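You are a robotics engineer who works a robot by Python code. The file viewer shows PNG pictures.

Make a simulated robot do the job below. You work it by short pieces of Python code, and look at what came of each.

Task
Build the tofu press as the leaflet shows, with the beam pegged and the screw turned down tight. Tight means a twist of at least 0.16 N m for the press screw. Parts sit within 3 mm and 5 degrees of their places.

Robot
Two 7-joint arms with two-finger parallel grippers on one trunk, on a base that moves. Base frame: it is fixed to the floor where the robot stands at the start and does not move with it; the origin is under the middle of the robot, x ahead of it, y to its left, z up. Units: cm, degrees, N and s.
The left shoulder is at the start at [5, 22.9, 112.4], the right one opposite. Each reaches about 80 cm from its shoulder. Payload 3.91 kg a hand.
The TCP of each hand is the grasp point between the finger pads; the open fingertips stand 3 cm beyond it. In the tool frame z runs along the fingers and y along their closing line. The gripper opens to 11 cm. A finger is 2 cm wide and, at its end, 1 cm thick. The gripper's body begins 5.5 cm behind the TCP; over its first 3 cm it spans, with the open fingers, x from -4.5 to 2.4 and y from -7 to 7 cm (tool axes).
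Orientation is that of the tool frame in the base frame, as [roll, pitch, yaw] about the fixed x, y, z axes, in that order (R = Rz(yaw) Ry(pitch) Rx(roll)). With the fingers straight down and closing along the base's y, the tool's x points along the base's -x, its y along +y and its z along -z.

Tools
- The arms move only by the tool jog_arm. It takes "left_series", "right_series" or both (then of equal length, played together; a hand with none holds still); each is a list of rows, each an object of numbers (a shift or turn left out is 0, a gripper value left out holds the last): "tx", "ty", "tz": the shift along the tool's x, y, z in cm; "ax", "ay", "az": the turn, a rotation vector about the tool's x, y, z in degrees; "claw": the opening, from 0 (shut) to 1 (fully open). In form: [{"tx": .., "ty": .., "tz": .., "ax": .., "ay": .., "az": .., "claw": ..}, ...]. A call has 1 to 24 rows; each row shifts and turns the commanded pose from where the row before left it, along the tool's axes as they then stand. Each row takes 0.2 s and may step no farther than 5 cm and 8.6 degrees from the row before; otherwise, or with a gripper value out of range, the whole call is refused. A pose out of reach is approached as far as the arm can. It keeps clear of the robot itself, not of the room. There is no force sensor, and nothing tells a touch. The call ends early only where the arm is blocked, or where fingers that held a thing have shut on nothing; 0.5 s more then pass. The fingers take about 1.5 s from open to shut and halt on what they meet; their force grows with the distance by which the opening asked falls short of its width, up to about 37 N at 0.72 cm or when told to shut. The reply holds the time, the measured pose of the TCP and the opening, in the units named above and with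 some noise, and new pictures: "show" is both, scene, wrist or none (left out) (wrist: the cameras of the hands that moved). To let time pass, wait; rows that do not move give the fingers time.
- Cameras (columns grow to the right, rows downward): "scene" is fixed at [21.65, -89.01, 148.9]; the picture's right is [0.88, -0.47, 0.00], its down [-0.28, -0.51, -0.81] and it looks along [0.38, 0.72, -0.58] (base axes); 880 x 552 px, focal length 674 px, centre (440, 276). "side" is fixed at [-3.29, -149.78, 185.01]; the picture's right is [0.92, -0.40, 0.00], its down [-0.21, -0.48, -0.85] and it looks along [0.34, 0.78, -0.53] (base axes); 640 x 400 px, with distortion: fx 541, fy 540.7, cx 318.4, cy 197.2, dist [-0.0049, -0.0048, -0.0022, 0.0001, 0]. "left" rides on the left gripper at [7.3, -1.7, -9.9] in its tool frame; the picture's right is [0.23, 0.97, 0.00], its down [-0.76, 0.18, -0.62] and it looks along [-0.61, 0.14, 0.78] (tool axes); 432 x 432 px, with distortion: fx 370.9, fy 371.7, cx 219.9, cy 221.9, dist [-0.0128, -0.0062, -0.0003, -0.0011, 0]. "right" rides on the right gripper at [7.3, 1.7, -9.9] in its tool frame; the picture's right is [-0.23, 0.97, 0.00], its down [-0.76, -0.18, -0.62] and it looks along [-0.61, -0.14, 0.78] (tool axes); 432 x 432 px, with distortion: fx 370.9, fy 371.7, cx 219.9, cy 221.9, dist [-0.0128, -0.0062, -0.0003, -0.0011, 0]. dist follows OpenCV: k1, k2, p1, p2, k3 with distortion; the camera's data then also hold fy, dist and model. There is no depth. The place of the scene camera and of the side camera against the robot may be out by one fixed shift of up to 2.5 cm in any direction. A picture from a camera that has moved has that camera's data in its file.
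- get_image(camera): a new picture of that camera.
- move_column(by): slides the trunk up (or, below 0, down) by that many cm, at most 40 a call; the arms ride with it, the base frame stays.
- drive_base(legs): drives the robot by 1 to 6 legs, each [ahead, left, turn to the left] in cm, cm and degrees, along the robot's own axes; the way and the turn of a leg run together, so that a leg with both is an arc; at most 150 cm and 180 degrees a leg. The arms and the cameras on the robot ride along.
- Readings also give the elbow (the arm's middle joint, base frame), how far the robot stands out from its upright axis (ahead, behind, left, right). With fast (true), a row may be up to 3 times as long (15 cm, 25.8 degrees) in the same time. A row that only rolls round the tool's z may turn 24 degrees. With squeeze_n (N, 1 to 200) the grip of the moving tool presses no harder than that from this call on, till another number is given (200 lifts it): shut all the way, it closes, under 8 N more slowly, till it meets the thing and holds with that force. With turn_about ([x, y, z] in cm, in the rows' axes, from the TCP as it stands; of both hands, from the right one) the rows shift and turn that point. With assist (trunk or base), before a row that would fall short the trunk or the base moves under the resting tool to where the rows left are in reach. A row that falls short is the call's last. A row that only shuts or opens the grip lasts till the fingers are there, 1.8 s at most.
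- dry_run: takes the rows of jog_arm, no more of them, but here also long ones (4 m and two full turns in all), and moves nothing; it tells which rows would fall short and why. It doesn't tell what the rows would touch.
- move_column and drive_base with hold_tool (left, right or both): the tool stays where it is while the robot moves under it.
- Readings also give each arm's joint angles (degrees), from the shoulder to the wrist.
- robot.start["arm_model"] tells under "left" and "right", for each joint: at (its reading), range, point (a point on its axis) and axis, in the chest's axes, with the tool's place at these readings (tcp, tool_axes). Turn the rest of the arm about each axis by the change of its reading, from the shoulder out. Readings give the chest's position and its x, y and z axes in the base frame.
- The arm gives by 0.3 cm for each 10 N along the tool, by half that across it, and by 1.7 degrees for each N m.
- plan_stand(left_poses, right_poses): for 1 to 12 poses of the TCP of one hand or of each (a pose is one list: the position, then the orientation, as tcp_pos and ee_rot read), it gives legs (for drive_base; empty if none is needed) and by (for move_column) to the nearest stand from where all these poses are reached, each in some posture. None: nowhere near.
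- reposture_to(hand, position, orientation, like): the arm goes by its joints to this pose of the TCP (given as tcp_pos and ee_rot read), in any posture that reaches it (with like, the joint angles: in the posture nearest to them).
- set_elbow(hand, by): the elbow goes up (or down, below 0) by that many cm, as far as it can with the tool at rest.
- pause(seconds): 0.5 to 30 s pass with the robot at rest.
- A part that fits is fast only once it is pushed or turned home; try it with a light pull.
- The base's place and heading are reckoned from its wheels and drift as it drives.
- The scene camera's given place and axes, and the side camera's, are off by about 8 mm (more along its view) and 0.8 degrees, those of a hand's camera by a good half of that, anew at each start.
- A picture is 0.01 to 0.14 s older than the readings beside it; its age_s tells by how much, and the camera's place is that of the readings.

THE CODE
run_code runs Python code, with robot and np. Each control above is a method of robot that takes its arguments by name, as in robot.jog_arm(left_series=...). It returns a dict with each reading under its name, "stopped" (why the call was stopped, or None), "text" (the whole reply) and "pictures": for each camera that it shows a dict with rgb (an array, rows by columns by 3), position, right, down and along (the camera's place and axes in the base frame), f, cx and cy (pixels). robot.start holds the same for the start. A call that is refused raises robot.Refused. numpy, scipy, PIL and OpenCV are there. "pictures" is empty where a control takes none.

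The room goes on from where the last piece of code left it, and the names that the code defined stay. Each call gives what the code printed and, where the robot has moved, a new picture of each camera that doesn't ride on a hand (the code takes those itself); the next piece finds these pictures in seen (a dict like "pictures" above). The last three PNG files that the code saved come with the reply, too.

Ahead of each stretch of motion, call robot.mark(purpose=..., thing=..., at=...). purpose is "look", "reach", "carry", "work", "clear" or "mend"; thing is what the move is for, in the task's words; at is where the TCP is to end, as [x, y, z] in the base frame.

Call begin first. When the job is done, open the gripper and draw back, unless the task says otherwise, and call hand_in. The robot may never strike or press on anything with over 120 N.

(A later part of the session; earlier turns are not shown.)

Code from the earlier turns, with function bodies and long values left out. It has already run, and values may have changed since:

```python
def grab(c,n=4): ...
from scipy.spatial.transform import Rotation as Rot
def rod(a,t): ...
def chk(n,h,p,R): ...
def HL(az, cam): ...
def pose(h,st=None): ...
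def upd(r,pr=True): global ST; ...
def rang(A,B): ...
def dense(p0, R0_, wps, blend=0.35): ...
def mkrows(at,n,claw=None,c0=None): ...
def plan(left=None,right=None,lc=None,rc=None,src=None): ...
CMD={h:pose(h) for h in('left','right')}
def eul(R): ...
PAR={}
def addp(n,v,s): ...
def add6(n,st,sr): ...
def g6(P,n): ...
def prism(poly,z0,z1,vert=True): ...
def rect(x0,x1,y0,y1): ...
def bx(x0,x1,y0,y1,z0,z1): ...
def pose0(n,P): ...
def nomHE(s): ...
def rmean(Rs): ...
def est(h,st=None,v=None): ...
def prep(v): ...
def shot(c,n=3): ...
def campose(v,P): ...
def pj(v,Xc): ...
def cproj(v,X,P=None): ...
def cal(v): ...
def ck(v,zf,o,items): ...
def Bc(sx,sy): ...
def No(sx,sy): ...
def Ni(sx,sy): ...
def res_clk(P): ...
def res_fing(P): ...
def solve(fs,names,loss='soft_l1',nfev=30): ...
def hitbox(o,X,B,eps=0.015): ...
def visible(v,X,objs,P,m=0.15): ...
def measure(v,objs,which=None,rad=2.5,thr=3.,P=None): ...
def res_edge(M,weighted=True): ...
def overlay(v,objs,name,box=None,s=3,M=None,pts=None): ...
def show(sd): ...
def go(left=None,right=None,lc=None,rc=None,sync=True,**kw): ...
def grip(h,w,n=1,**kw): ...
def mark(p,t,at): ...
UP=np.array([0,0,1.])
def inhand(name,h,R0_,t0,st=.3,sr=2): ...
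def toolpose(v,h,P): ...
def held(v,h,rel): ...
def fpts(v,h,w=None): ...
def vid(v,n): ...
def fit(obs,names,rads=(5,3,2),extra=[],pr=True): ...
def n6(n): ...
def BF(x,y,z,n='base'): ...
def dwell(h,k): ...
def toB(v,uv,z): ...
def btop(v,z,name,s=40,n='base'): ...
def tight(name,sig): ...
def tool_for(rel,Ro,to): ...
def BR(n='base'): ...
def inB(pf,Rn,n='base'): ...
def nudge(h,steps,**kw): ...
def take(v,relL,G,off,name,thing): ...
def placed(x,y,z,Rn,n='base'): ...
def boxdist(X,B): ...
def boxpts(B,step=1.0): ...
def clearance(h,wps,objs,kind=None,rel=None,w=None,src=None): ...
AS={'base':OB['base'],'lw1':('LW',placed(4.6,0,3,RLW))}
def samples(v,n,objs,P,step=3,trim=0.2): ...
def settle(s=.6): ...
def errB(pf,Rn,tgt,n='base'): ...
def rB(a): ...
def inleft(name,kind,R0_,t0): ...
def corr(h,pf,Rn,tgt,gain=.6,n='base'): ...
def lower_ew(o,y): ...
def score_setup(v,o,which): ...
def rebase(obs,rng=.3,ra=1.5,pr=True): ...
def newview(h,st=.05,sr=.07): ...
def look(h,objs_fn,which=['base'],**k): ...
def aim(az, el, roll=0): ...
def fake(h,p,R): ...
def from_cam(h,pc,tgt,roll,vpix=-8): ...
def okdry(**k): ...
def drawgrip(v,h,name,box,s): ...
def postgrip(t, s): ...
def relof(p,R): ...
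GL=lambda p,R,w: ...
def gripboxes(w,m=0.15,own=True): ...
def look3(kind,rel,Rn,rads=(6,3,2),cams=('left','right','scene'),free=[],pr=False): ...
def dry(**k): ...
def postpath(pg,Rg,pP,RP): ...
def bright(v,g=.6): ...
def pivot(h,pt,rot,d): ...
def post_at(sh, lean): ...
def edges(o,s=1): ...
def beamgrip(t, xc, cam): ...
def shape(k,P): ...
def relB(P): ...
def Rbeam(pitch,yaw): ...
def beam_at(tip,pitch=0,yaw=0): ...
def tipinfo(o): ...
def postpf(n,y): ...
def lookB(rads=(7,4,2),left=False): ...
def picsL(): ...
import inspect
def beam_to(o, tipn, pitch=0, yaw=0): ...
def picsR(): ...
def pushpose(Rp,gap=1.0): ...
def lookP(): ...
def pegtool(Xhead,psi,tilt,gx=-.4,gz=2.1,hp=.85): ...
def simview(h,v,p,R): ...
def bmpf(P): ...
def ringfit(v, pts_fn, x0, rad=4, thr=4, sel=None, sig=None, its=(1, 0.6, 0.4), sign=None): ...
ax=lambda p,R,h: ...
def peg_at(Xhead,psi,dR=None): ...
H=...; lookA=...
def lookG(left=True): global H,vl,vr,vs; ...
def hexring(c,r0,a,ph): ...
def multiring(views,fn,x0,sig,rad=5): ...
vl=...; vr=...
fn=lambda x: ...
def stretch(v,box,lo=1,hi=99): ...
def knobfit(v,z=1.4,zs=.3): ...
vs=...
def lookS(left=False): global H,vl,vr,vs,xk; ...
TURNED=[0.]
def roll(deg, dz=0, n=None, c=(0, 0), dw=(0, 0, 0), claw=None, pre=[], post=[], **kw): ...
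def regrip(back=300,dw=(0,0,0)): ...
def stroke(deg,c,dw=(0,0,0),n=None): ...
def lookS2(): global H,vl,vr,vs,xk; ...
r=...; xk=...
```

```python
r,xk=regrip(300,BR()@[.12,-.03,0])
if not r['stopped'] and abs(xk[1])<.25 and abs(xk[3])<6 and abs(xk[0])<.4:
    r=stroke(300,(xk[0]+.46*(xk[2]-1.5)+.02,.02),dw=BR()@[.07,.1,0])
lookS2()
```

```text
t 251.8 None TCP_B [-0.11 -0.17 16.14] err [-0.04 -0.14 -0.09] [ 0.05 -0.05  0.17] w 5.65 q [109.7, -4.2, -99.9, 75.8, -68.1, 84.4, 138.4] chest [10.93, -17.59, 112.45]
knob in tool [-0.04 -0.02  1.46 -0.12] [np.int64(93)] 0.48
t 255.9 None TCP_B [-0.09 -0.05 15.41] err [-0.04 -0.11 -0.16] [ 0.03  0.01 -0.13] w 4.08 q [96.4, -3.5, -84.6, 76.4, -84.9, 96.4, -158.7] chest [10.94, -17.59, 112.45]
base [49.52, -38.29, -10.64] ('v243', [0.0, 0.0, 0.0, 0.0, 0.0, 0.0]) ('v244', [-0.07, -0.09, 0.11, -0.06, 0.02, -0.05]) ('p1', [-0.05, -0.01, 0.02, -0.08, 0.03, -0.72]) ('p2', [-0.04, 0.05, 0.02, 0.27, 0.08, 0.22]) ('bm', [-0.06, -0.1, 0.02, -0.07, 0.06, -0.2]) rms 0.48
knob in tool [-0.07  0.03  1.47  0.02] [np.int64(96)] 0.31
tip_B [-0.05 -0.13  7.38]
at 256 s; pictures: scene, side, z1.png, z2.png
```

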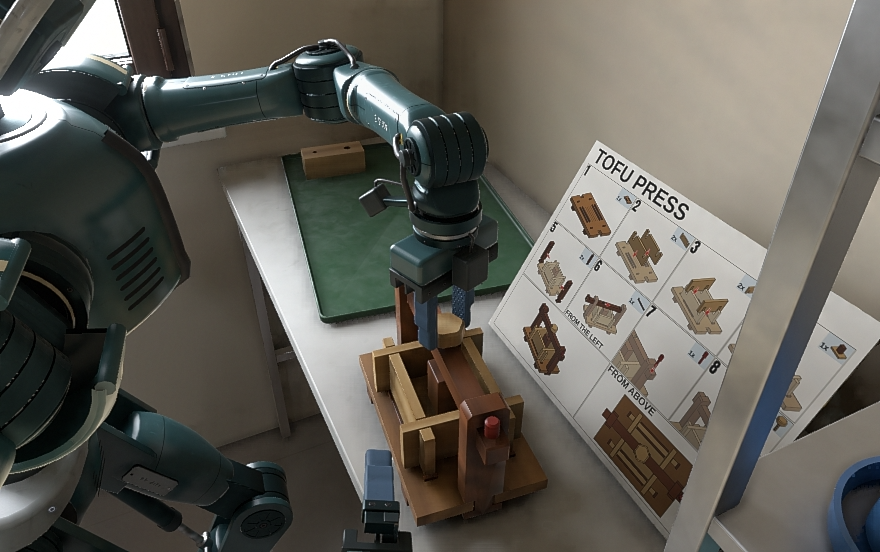

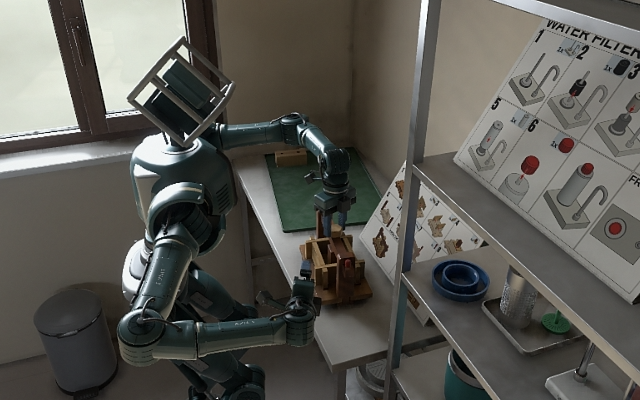

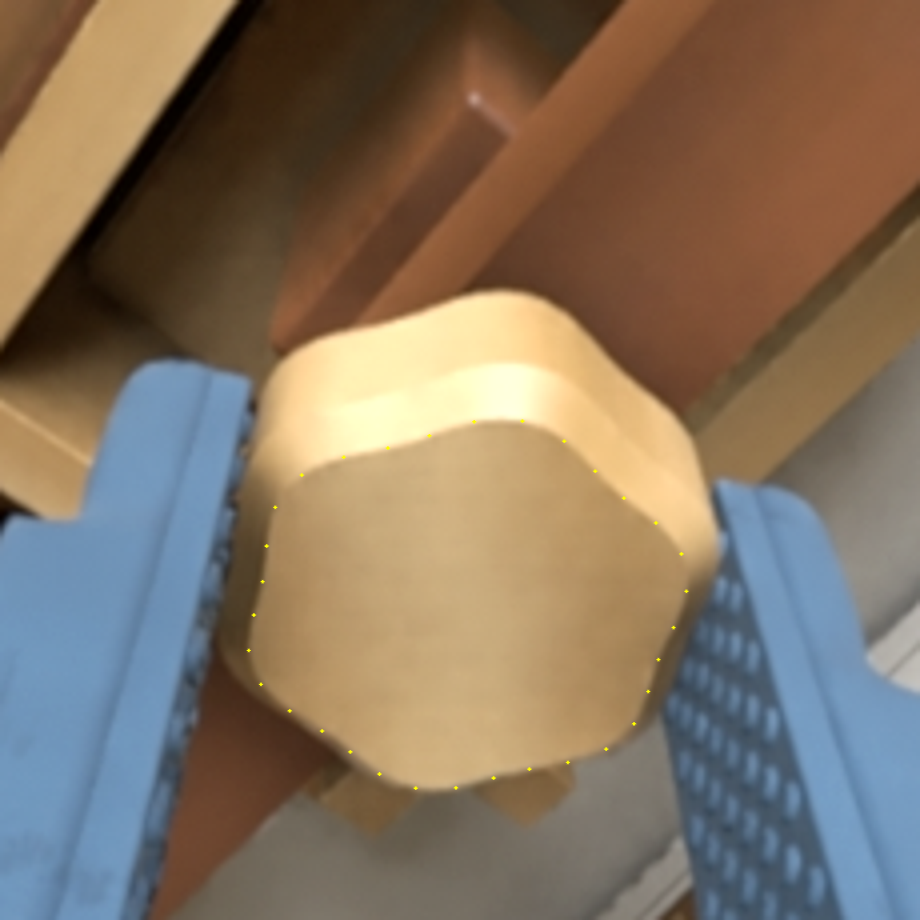

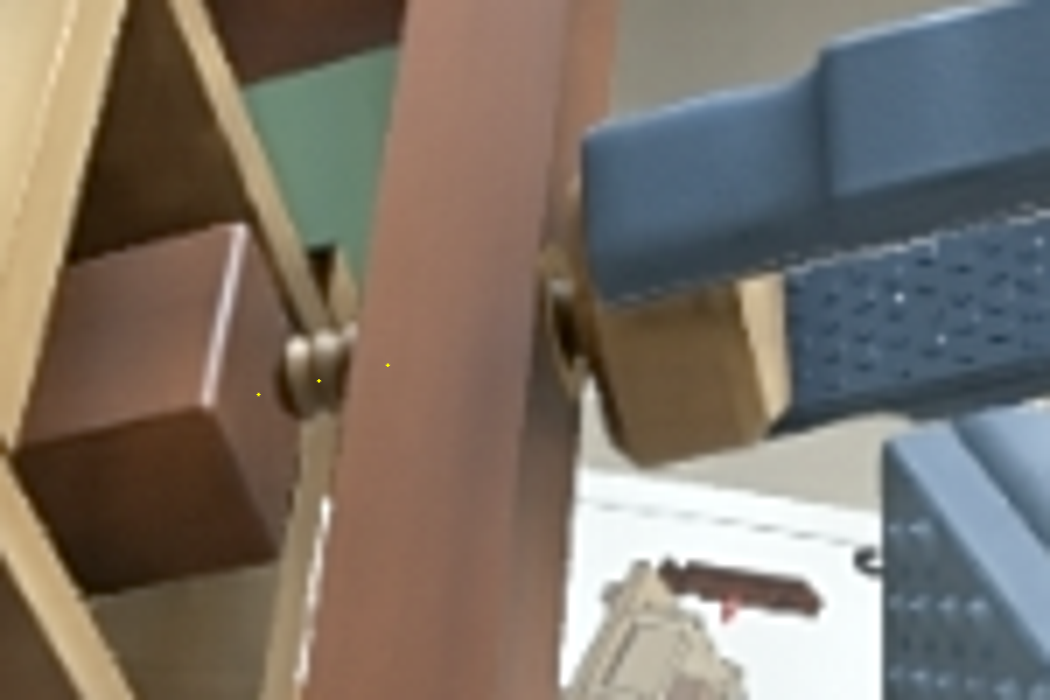

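```python
r,xk=regrip(300,BR()@[.06,-.02,0])
if not r['stopped'] and abs(xk[1])<.25 and abs(xk[3])<6 and abs(xk[0])<.4:
    CC=(xk[0]+.46*(xk[2]-1.5)+.02,.02)
    r=stroke(75,CC,dw=BR()@[.02,.03,0],n=4)
lookS2()
```

```text
t 259.4 None TCP_B [-0.06 -0.13 15.48] err [-0.07 -0.16 -0.09] [0.28 0.03 0.27] w 5.67 q [108.3, -4.3, -99.4, 75.7, -69.5, 84.8, 138.8] chest [10.94, -17.57, 112.49]
knob in tool [ 0.01 -0.06  1.48  0.25] [np.int64(88)] 0.44
t 261.5 None TCP_B [-0.12 -0.07 15.29] err [-0.17 -0.14 -0.11] [0.11 0.02 0.27] w 4.07 q [103.6, -3.4, -93.8, 76.3, -75.7, 88.9, 65.3] chest [10.93, -17.58, 112.49]
base [49.52, -38.29, -10.65] ('v246', [0.0, 0.0, 0.0, 0.0, 0.0, 0.0]) ('v247', [-0.08, -0.08, 0.11, -0.09, -0.02, -0.09]) ('p1', [-0.05, -0.01, 0.02, -0.1, 0.08, -0.65]) ('p2', [-0.04, 0.05, 0.05, -0.05, 1.04, 0.22]) ('bm', [0.02, -0.04, 0.04, 0.04, 0.12, -0.59]) rms 0.46
knob in tool [0.07 0.   1.32 0.45] [np.int64(96)] 0.73
tip_B [-0.2  -0.03  7.23]
at 261 s; pictures: scene, side, z1.png, z2.png
```

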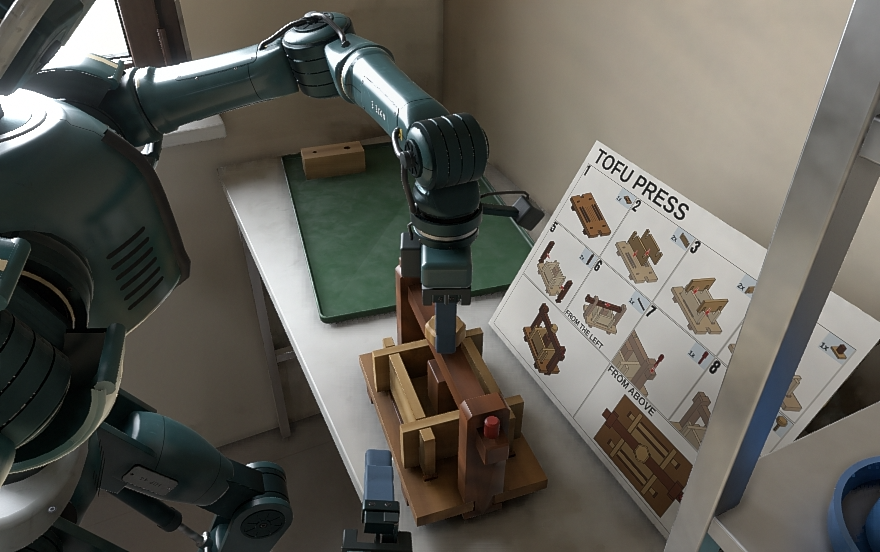

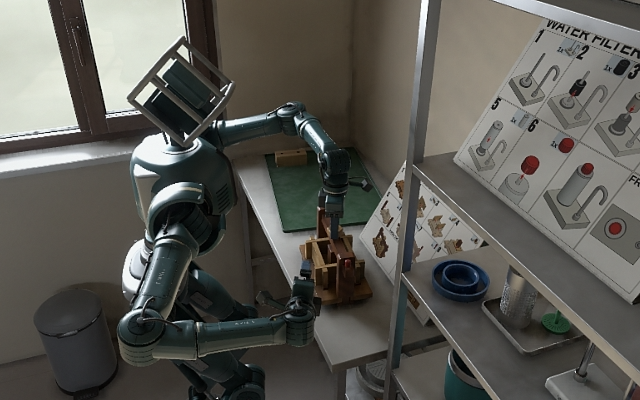

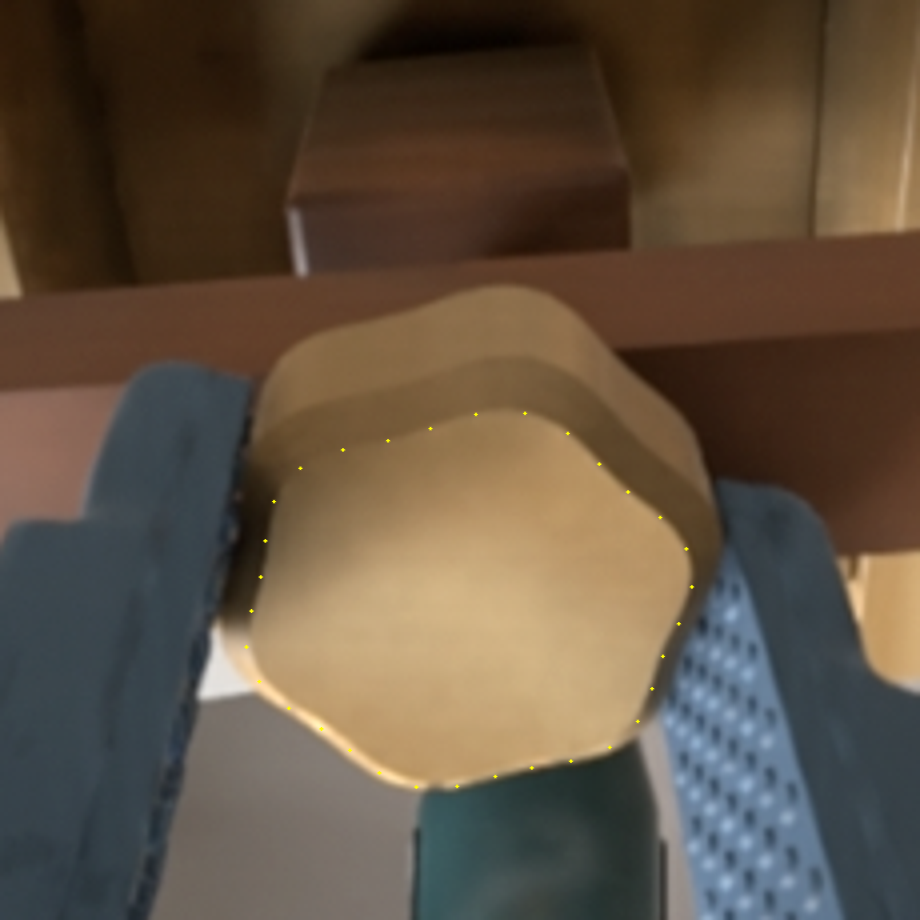

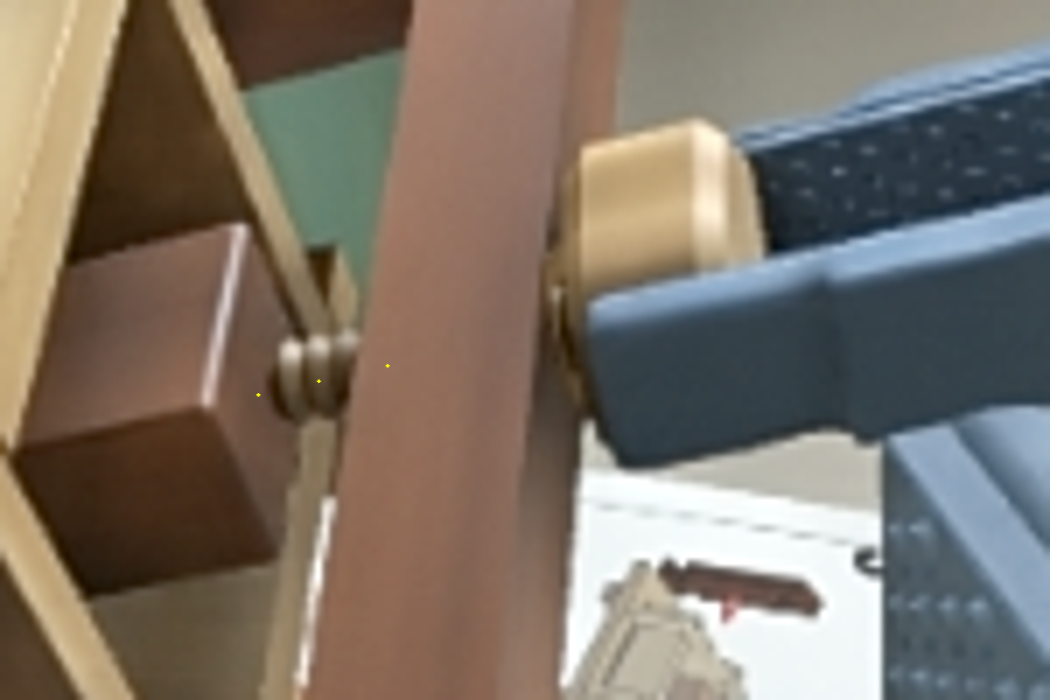

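```python
def tstep(deg,dz=None):
    r=roll(deg,deg/450 if dz is None else dz,2,c=CC);TURNED[0]+=deg;lookS2()
    return r,np.degrees(Rot.from_matrix(est('left')[1]@CMD['left'][1].T).as_rotvec())[2]
mark('work','screw',CMD['left'][0]-.15*UP)
for i in range(4):
    r,ez=tstep(10)
    if r['stopped'] or ez>.6 or abs(PAR['base_a']+10.64)>.25 or abs(xk[3])>2.5: break
```

```text
t 262.3 None TCP_B [-0.13 -0.01 15.25] err [-0.17 -0.09 -0.12] [0.13 0.02 0.51] w 4.07 q [103.1, -3.2, -93.3, 76.5, -76.3, 89.3, 55.7] chest [10.92, -17.58, 112.5]
base [49.52, -38.29, -10.64] ('v248', [0.0, 0.0, 0.0, 0.0, 0.0, 0.0]) ('v249', [-0.08, -0.07, 0.09, -0.08, -0.04, -0.1]) ('p1', [-0.06, -0.02, 0.05, -0.18, -0.79, -0.75]) ('p2', [-0.03, 0.04, 0.05, 0.11, 0.92, 0.28]) ('bm', [-0.05, -0.02, 0.05, -0.1, 0.18, -0.89]) rms 0.43
knob in tool [-0.    0.01  1.34 -0.85] [np.int64(93)] 0.67
tip_B [-0.17  0.02  7.26]
t 263.1 None TCP_B [-0.14 -0.06 15.26] err [-0.2  -0.13 -0.09] [-0.06  0.09  0.52] w 4.06 q [102.6, -3.2, -92.6, 76.5, -76.9, 89.7, 45.9] chest [10.93, -17.59, 112.49]
base [49.51, -38.29, -10.63] ('v250', [0.0, 0.0, 0.0, 0.0, 0.0, 0.0]) ('v251', [-0.07, -0.08, 0.09, -0.08, -0.04, -0.08]) ('p1', [-0.07, -0.02, 0.05, -0.26, -0.87, -0.69]) ('p2', [-0.03, 0.05, 0.04, -0.2, 1.05, 0.02]) ('bm', [-0.06, -0.02, 0.05, -0.18, 0.18, -1.04]) rms 0.44
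knob in tool [-0.03  0.01  1.34 -3.2 ] [np.int64(94)] 0.69
tip_B [-0.22 -0.03  7.24]
at 263 s; pictures: scene, side, z1.png, z2.png
```

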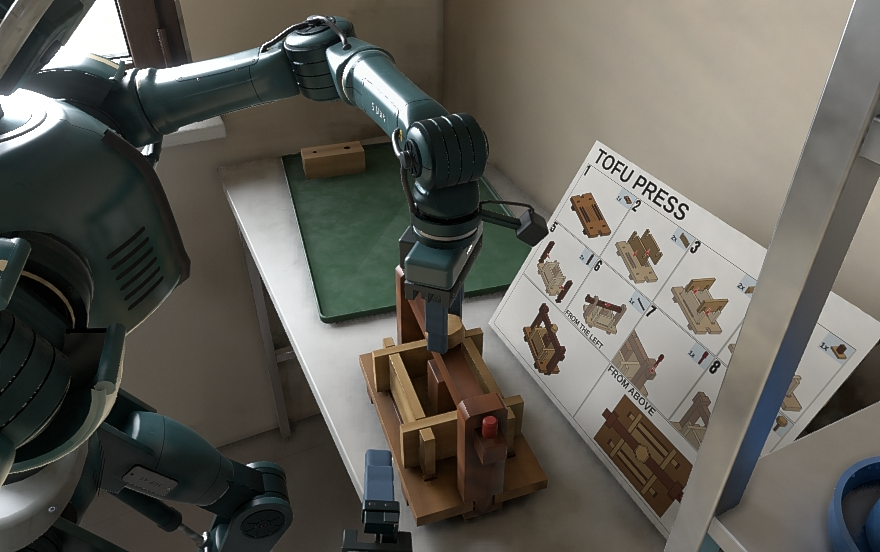

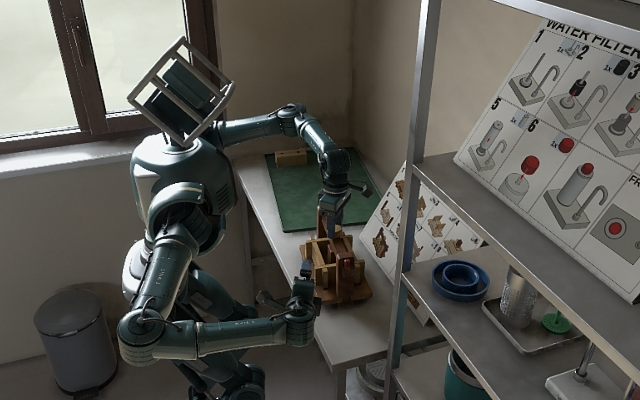

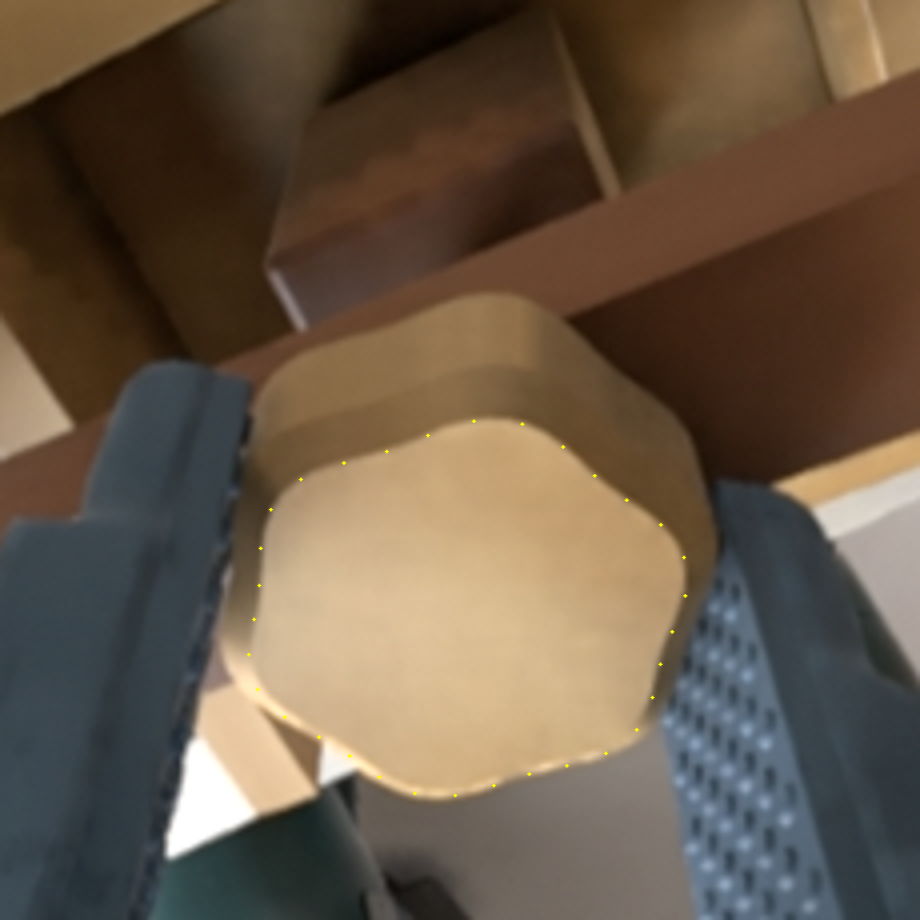

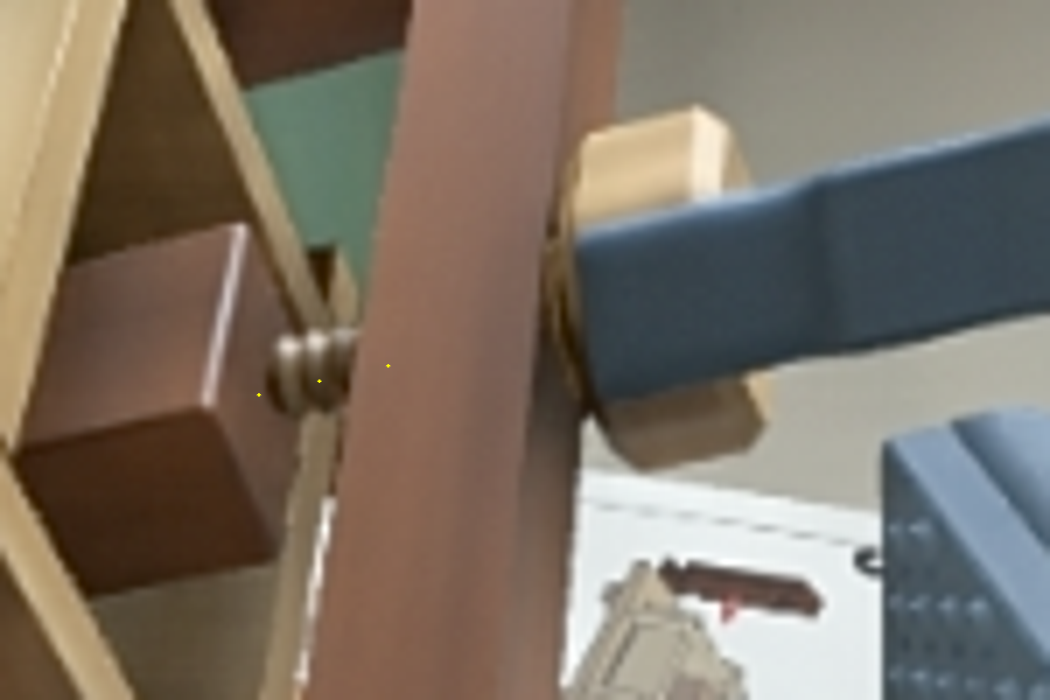

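```python
mark('work','screw',CMD['left'][0])
r,ez=tstep(9,.03)
print(r['text'])
```

```text
t 263.8 None TCP_B [-0.18 -0.   15.29] err [-0.23 -0.07 -0.03] [0.03 0.08 0.52] w 4.06 q [102.2, -3.1, -92.1, 76.7, -77.4, 90.1, 37.1] chest [10.92, -17.59, 112.49]
base [49.41, -38.28, -15.07] ('v252', [0.0, 0.0, 0.0, 0.0, 0.0, 0.0]) ('v253', [-1.05, 0.49, -0.03, -0.41, -1.07, -1.92]) ('p1', [-0.0, -0.12, 0.16, -0.2, 3.82, 5.03]) ('p2', [-0.08, 0.1, 0.0, -3.8, -0.02, -10.15]) ('bm', [-0.2, -0.37, 0.29, -0.23, 0.47, 2.48]) rms 0.92
knob in tool [-0.06  0.02  1.38 -5.99] [np.int64(94)] 0.65
tip_B [-0.14  0.04  7.24]
t: 263.8
left_tcp_pos: [49.3, -38.35, 100.47]
left_ee_rot: [-180.0, 0.1, -57.5]
left_width: 4.06
left_joint angles: [102.2, -3.1, -92.1, 76.7, -77.4, 90.1, 37.1]
left_elbow: [49.74, -8.41, 119.03]
right_tcp_pos: [31.62, -57.79, 98.1]
right_ee_rot: [108.7, -8.1, 153.2]
right_width: 11.0
right_joint angles: [115.6, 109.1, -124.5, 113.0, -29.0, 72.9, -172.2]
right_elbow: [-5.01, -68.34, 107.87]
left joints allow a turn about the tool's z of: [210.0, -140.0]
trunk travel left (down, up): [-34.4, 15.9]
robot x, y, heading: [10.66, -17.61, -14.8]
stands out: [51.7, 29.5, 29.5, 58.3]
chest position: [10.92, -17.59, 112.49]
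chest axes: [[0.9661, -0.2582, 0.0001], [0.2582, 0.9661, 0.0], [-0.0001, 0.0, 1.0]]
at 264 s; pictures: scene, side, z1.png, z2.png
```

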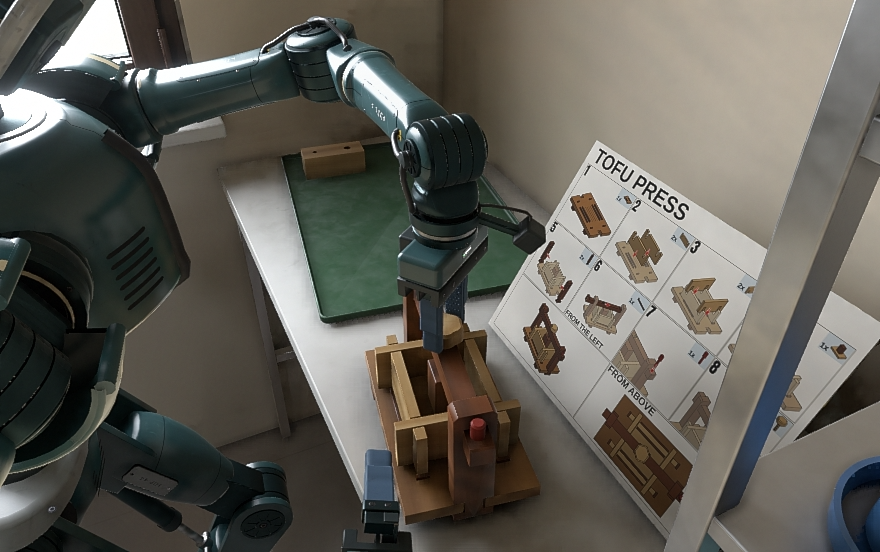

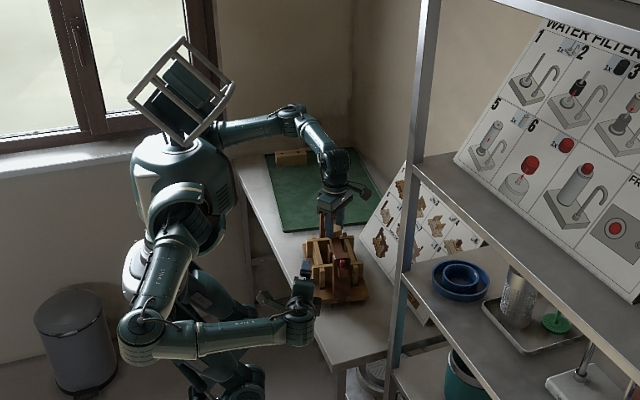

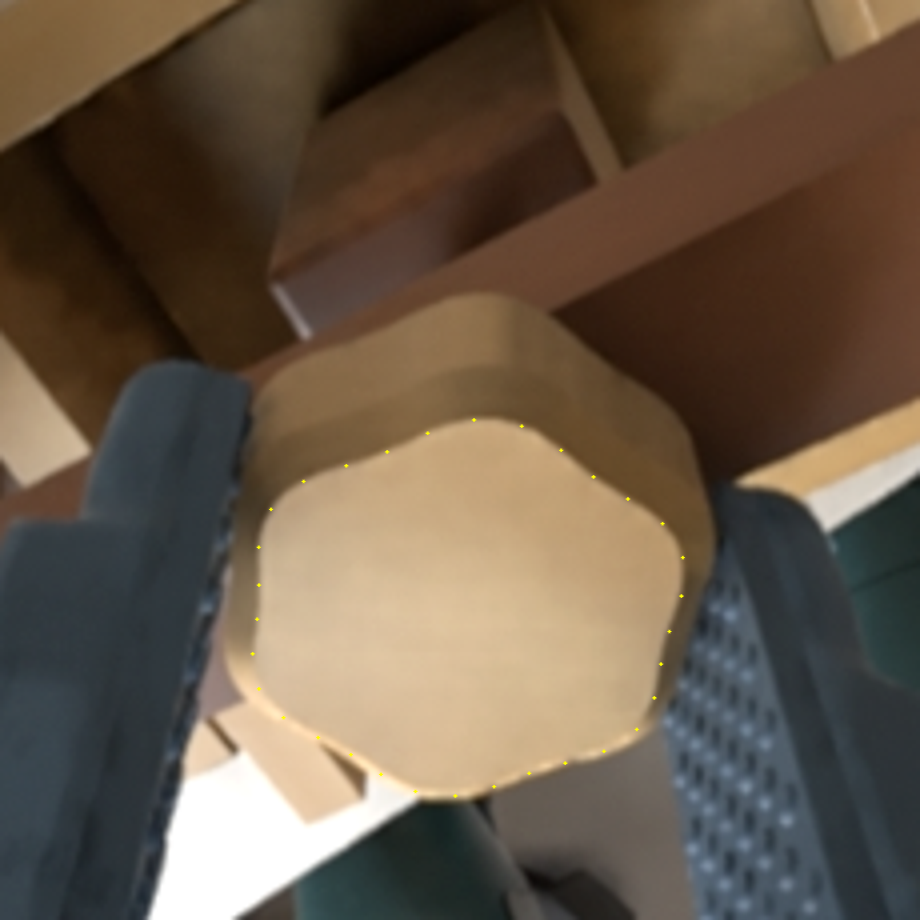

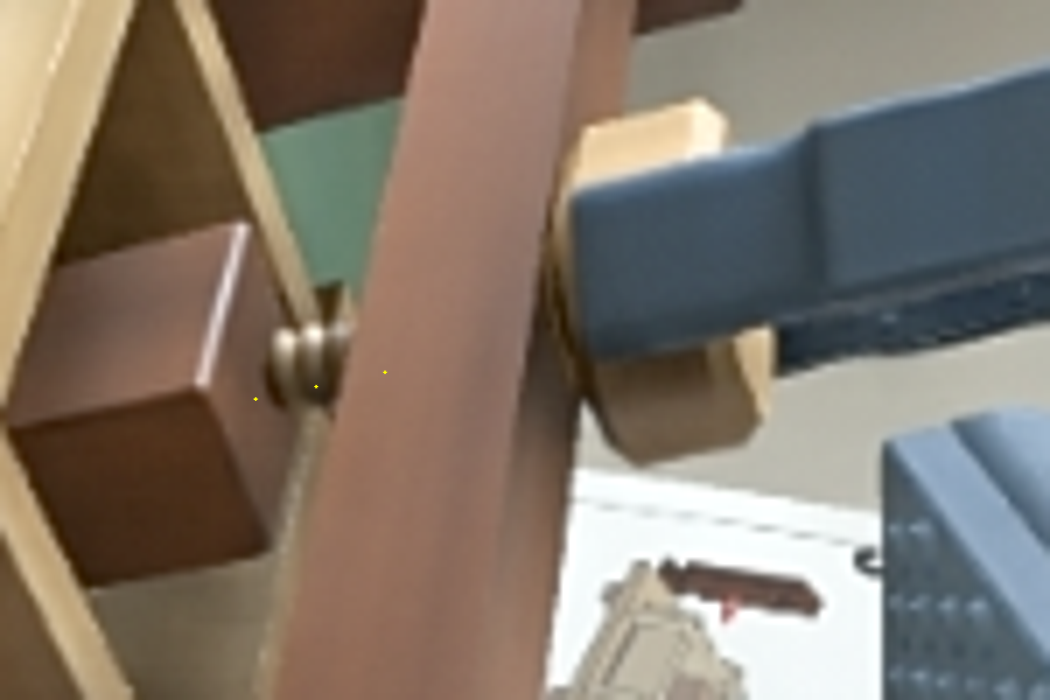

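```python
def reset_fit(a):
    PAR['base_x'],PAR['base_y'],PAR['base_a']=49.5,-38.29,a
    for n,vals in(('p1',[-0.07,-0.02,0.05,-0.26,-0.87,-0.69]),('p2',[-0.03,0.05,0.04,-0.2,1.05,0.02]),('bm',[-0.06,-0.02,0.05,-0.18,0.18,-1.04])):
        for k,v in zip(n6(n),vals): PAR[k]=v
reset_fit(-15.5)
vl,vr,vs=lookA(False,rads=(9,5,3),free=())
vl,vr,vs=lookA(False,rads=(4,2))
def wrist(n=6):
    E=[]
    for i in range(n):
        v=shot('left',1);p,R=v['tool']['left'];E.append(np.r_[p-CMD['left'][0],np.degrees(Rot.from_matrix(R@CMD['left'][1].T).as_rotvec())])
    E=np.array(E);print('give',E.mean(0).round(3),'sd',E.std(0).round(3));return E.mean(0)
def knobangle():
    v=newview('left');xk,_=knobfit(v,1.45,.1);R=v['tool']['left'][1];a=np.degrees(np.arctan2(R[1,0],R[0,0]))-xk[3]
    rel=a-PAR['base_a']-PAR[n6('bm')[5]];print('knob world %.1f rel beam %.1f'%(a,rel));return rel
g1=wrist();a1=knobangle()
overlay(bright(vr,.8),AS,'z1.png',(80,0,400,300),3)
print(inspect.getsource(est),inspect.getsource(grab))
```

```text
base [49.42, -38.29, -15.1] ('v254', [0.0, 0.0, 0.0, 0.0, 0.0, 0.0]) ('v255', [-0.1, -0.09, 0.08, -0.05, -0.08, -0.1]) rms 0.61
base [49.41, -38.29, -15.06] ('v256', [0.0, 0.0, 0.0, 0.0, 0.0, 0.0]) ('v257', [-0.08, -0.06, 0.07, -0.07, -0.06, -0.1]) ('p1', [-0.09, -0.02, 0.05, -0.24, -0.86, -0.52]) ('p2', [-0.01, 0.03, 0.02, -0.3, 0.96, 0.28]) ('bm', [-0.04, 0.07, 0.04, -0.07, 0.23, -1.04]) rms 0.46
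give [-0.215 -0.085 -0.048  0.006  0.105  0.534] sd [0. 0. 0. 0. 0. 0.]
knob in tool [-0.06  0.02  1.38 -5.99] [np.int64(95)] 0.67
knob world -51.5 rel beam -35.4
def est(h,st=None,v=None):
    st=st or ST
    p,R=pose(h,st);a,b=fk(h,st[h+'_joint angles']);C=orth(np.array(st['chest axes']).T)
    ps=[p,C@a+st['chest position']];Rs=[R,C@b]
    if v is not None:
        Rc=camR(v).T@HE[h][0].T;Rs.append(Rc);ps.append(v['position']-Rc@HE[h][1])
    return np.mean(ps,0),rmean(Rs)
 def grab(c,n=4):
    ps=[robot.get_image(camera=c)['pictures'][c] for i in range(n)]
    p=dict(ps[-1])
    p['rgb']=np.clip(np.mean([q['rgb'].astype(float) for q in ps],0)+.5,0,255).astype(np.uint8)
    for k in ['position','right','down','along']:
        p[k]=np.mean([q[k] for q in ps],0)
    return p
at 264 s; pictures: z1.png
```

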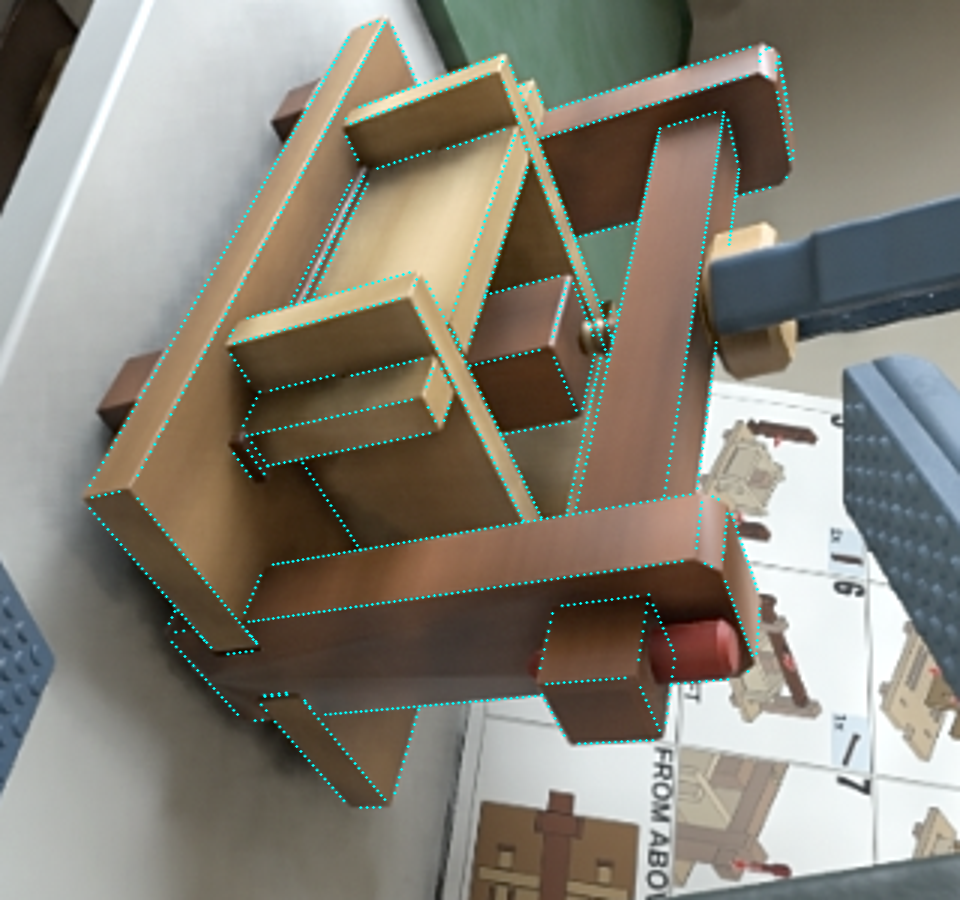

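```python
mark('work','screw',CMD['left'][0]-.05*UP)
p,R=CMD['left'];CMD['left']=(p+R@[0,0,.3],R)
r=roll(6,0,3,c=CC,pre=[{'tz':.3}],squeeze_n=26)
lookS2();g2=wrist(1);a2=knobangle()
```

```text
t 265.0 None TCP_B [ 0.05 -0.04 15.2 ] err [-0.13 -0.15  0.18] [0.03 0.14 0.54] w 4.08 q [101.8, -3.3, -91.8, 76.3, -77.8, 90.4, 30.9] chest [10.91, -17.58, 112.49]
base [49.41, -38.29, -15.05] ('v259', [0.0, 0.0, 0.0, 0.0, 0.0, 0.0]) ('v260', [-0.08, -0.07, 0.08, -0.09, -0.07, -0.08]) ('p1', [-0.08, -0.02, 0.03, -0.26, -0.37, -0.66]) ('p2', [-0.01, 0.03, 0.02, -0.51, 1.07, 0.32]) ('bm', [0.02, 0.06, 0.02, -0.08, 0.32, -0.97]) rms 0.45
knob in tool [ -0.16   0.03   1.38 -11.69] [np.int64(93)] 0.67
tip_B [-0.06  0.03  7.17]
give [-0.145 -0.115  0.179  0.01   0.146  0.527] sd [0. 0. 0. 0. 0. 0.]
knob in tool [ -0.15   0.03   1.38 -11.8 ] [np.int64(93)] 0.66
knob world -51.7 rel beam -35.7
at 265 s; pictures: scene, side, z1.png, z2.png
```

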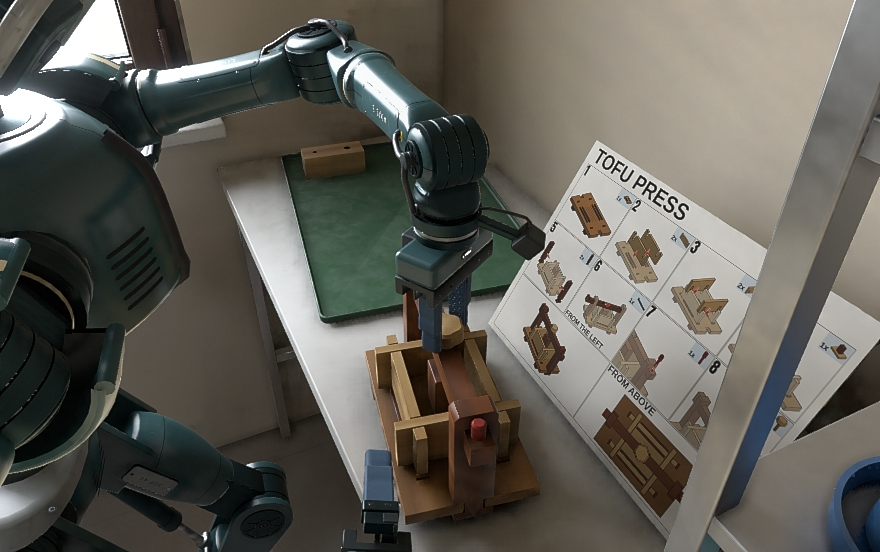

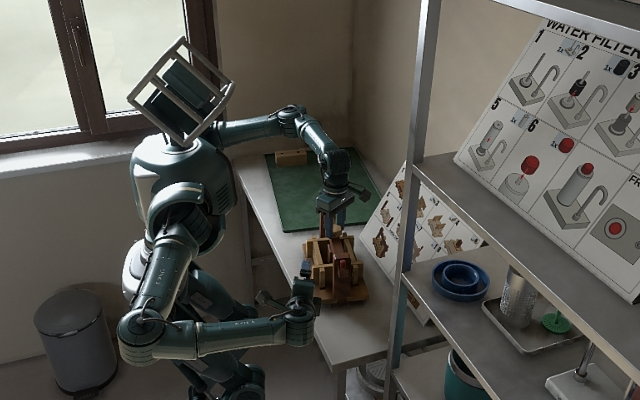

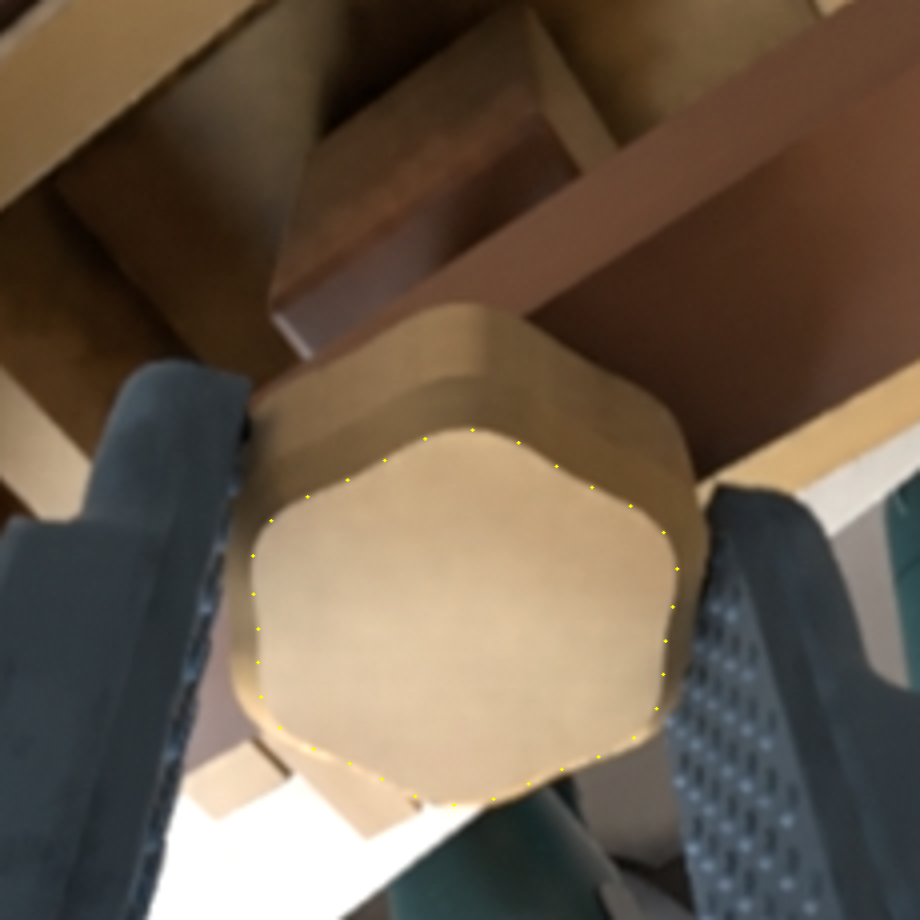

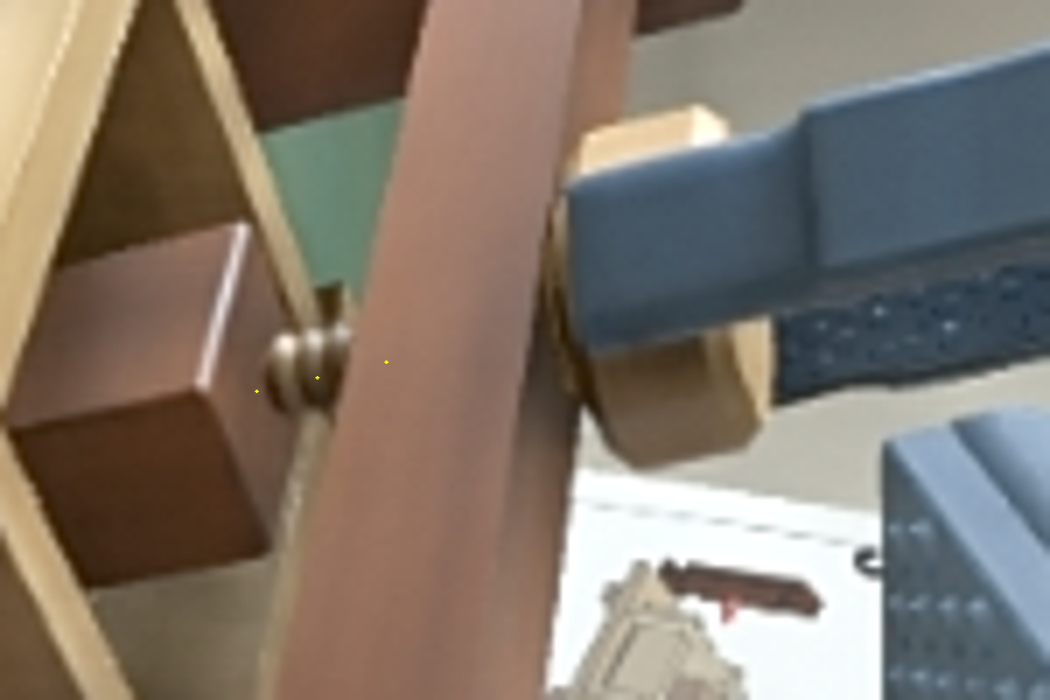

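```python
mark('work','screw',CMD['left'][0])
r=roll(8,0,3,c=(-.15,.02),pre=[{'claw':0.}],squeeze_n=200)
lookS2();g3=wrist(1);a3=knobangle()
```

```text
t 266.0 None TCP_B [-0.02 -0.01 15.21] err [-0.17 -0.09  0.19] [-0.03 -0.11  0.91] w 4.07 q [101.6, -3.2, -91.5, 76.7, -78.3, 90.6, 23.6] chest [10.91, -17.58, 112.49]
base [49.61, -37.97, -17.44] ('v262', [0.0, 0.0, 0.0, 0.0, 0.0, 0.0]) ('v263', [0.06, 0.15, -0.32, -0.27, -1.4, 0.61]) ('p1', [0.03, -0.5, 0.08, -0.43, 0.27, -1.74]) ('p2', [-0.05, 0.02, 0.02, -1.3, 0.09, 0.13]) ('bm', [-0.22, -0.21, 0.26, 0.31, 0.1, 1.89]) rms 1.07
knob in tool [ -0.17   0.03   1.41 -12.43] [np.int64(91)] 0.52
tip_B [-0.17 -0.32  7.19]
give [-0.182 -0.096  0.196  0.008 -0.083  0.889] sd [0. 0. 0. 0. 0. 0.]
knob in tool [ -0.17   0.03   1.4  -12.36] [np.int64(91)] 0.52
knob world -58.8 rel beam -43.2
at 266 s; pictures: scene, side, z1.png, z2.png
```

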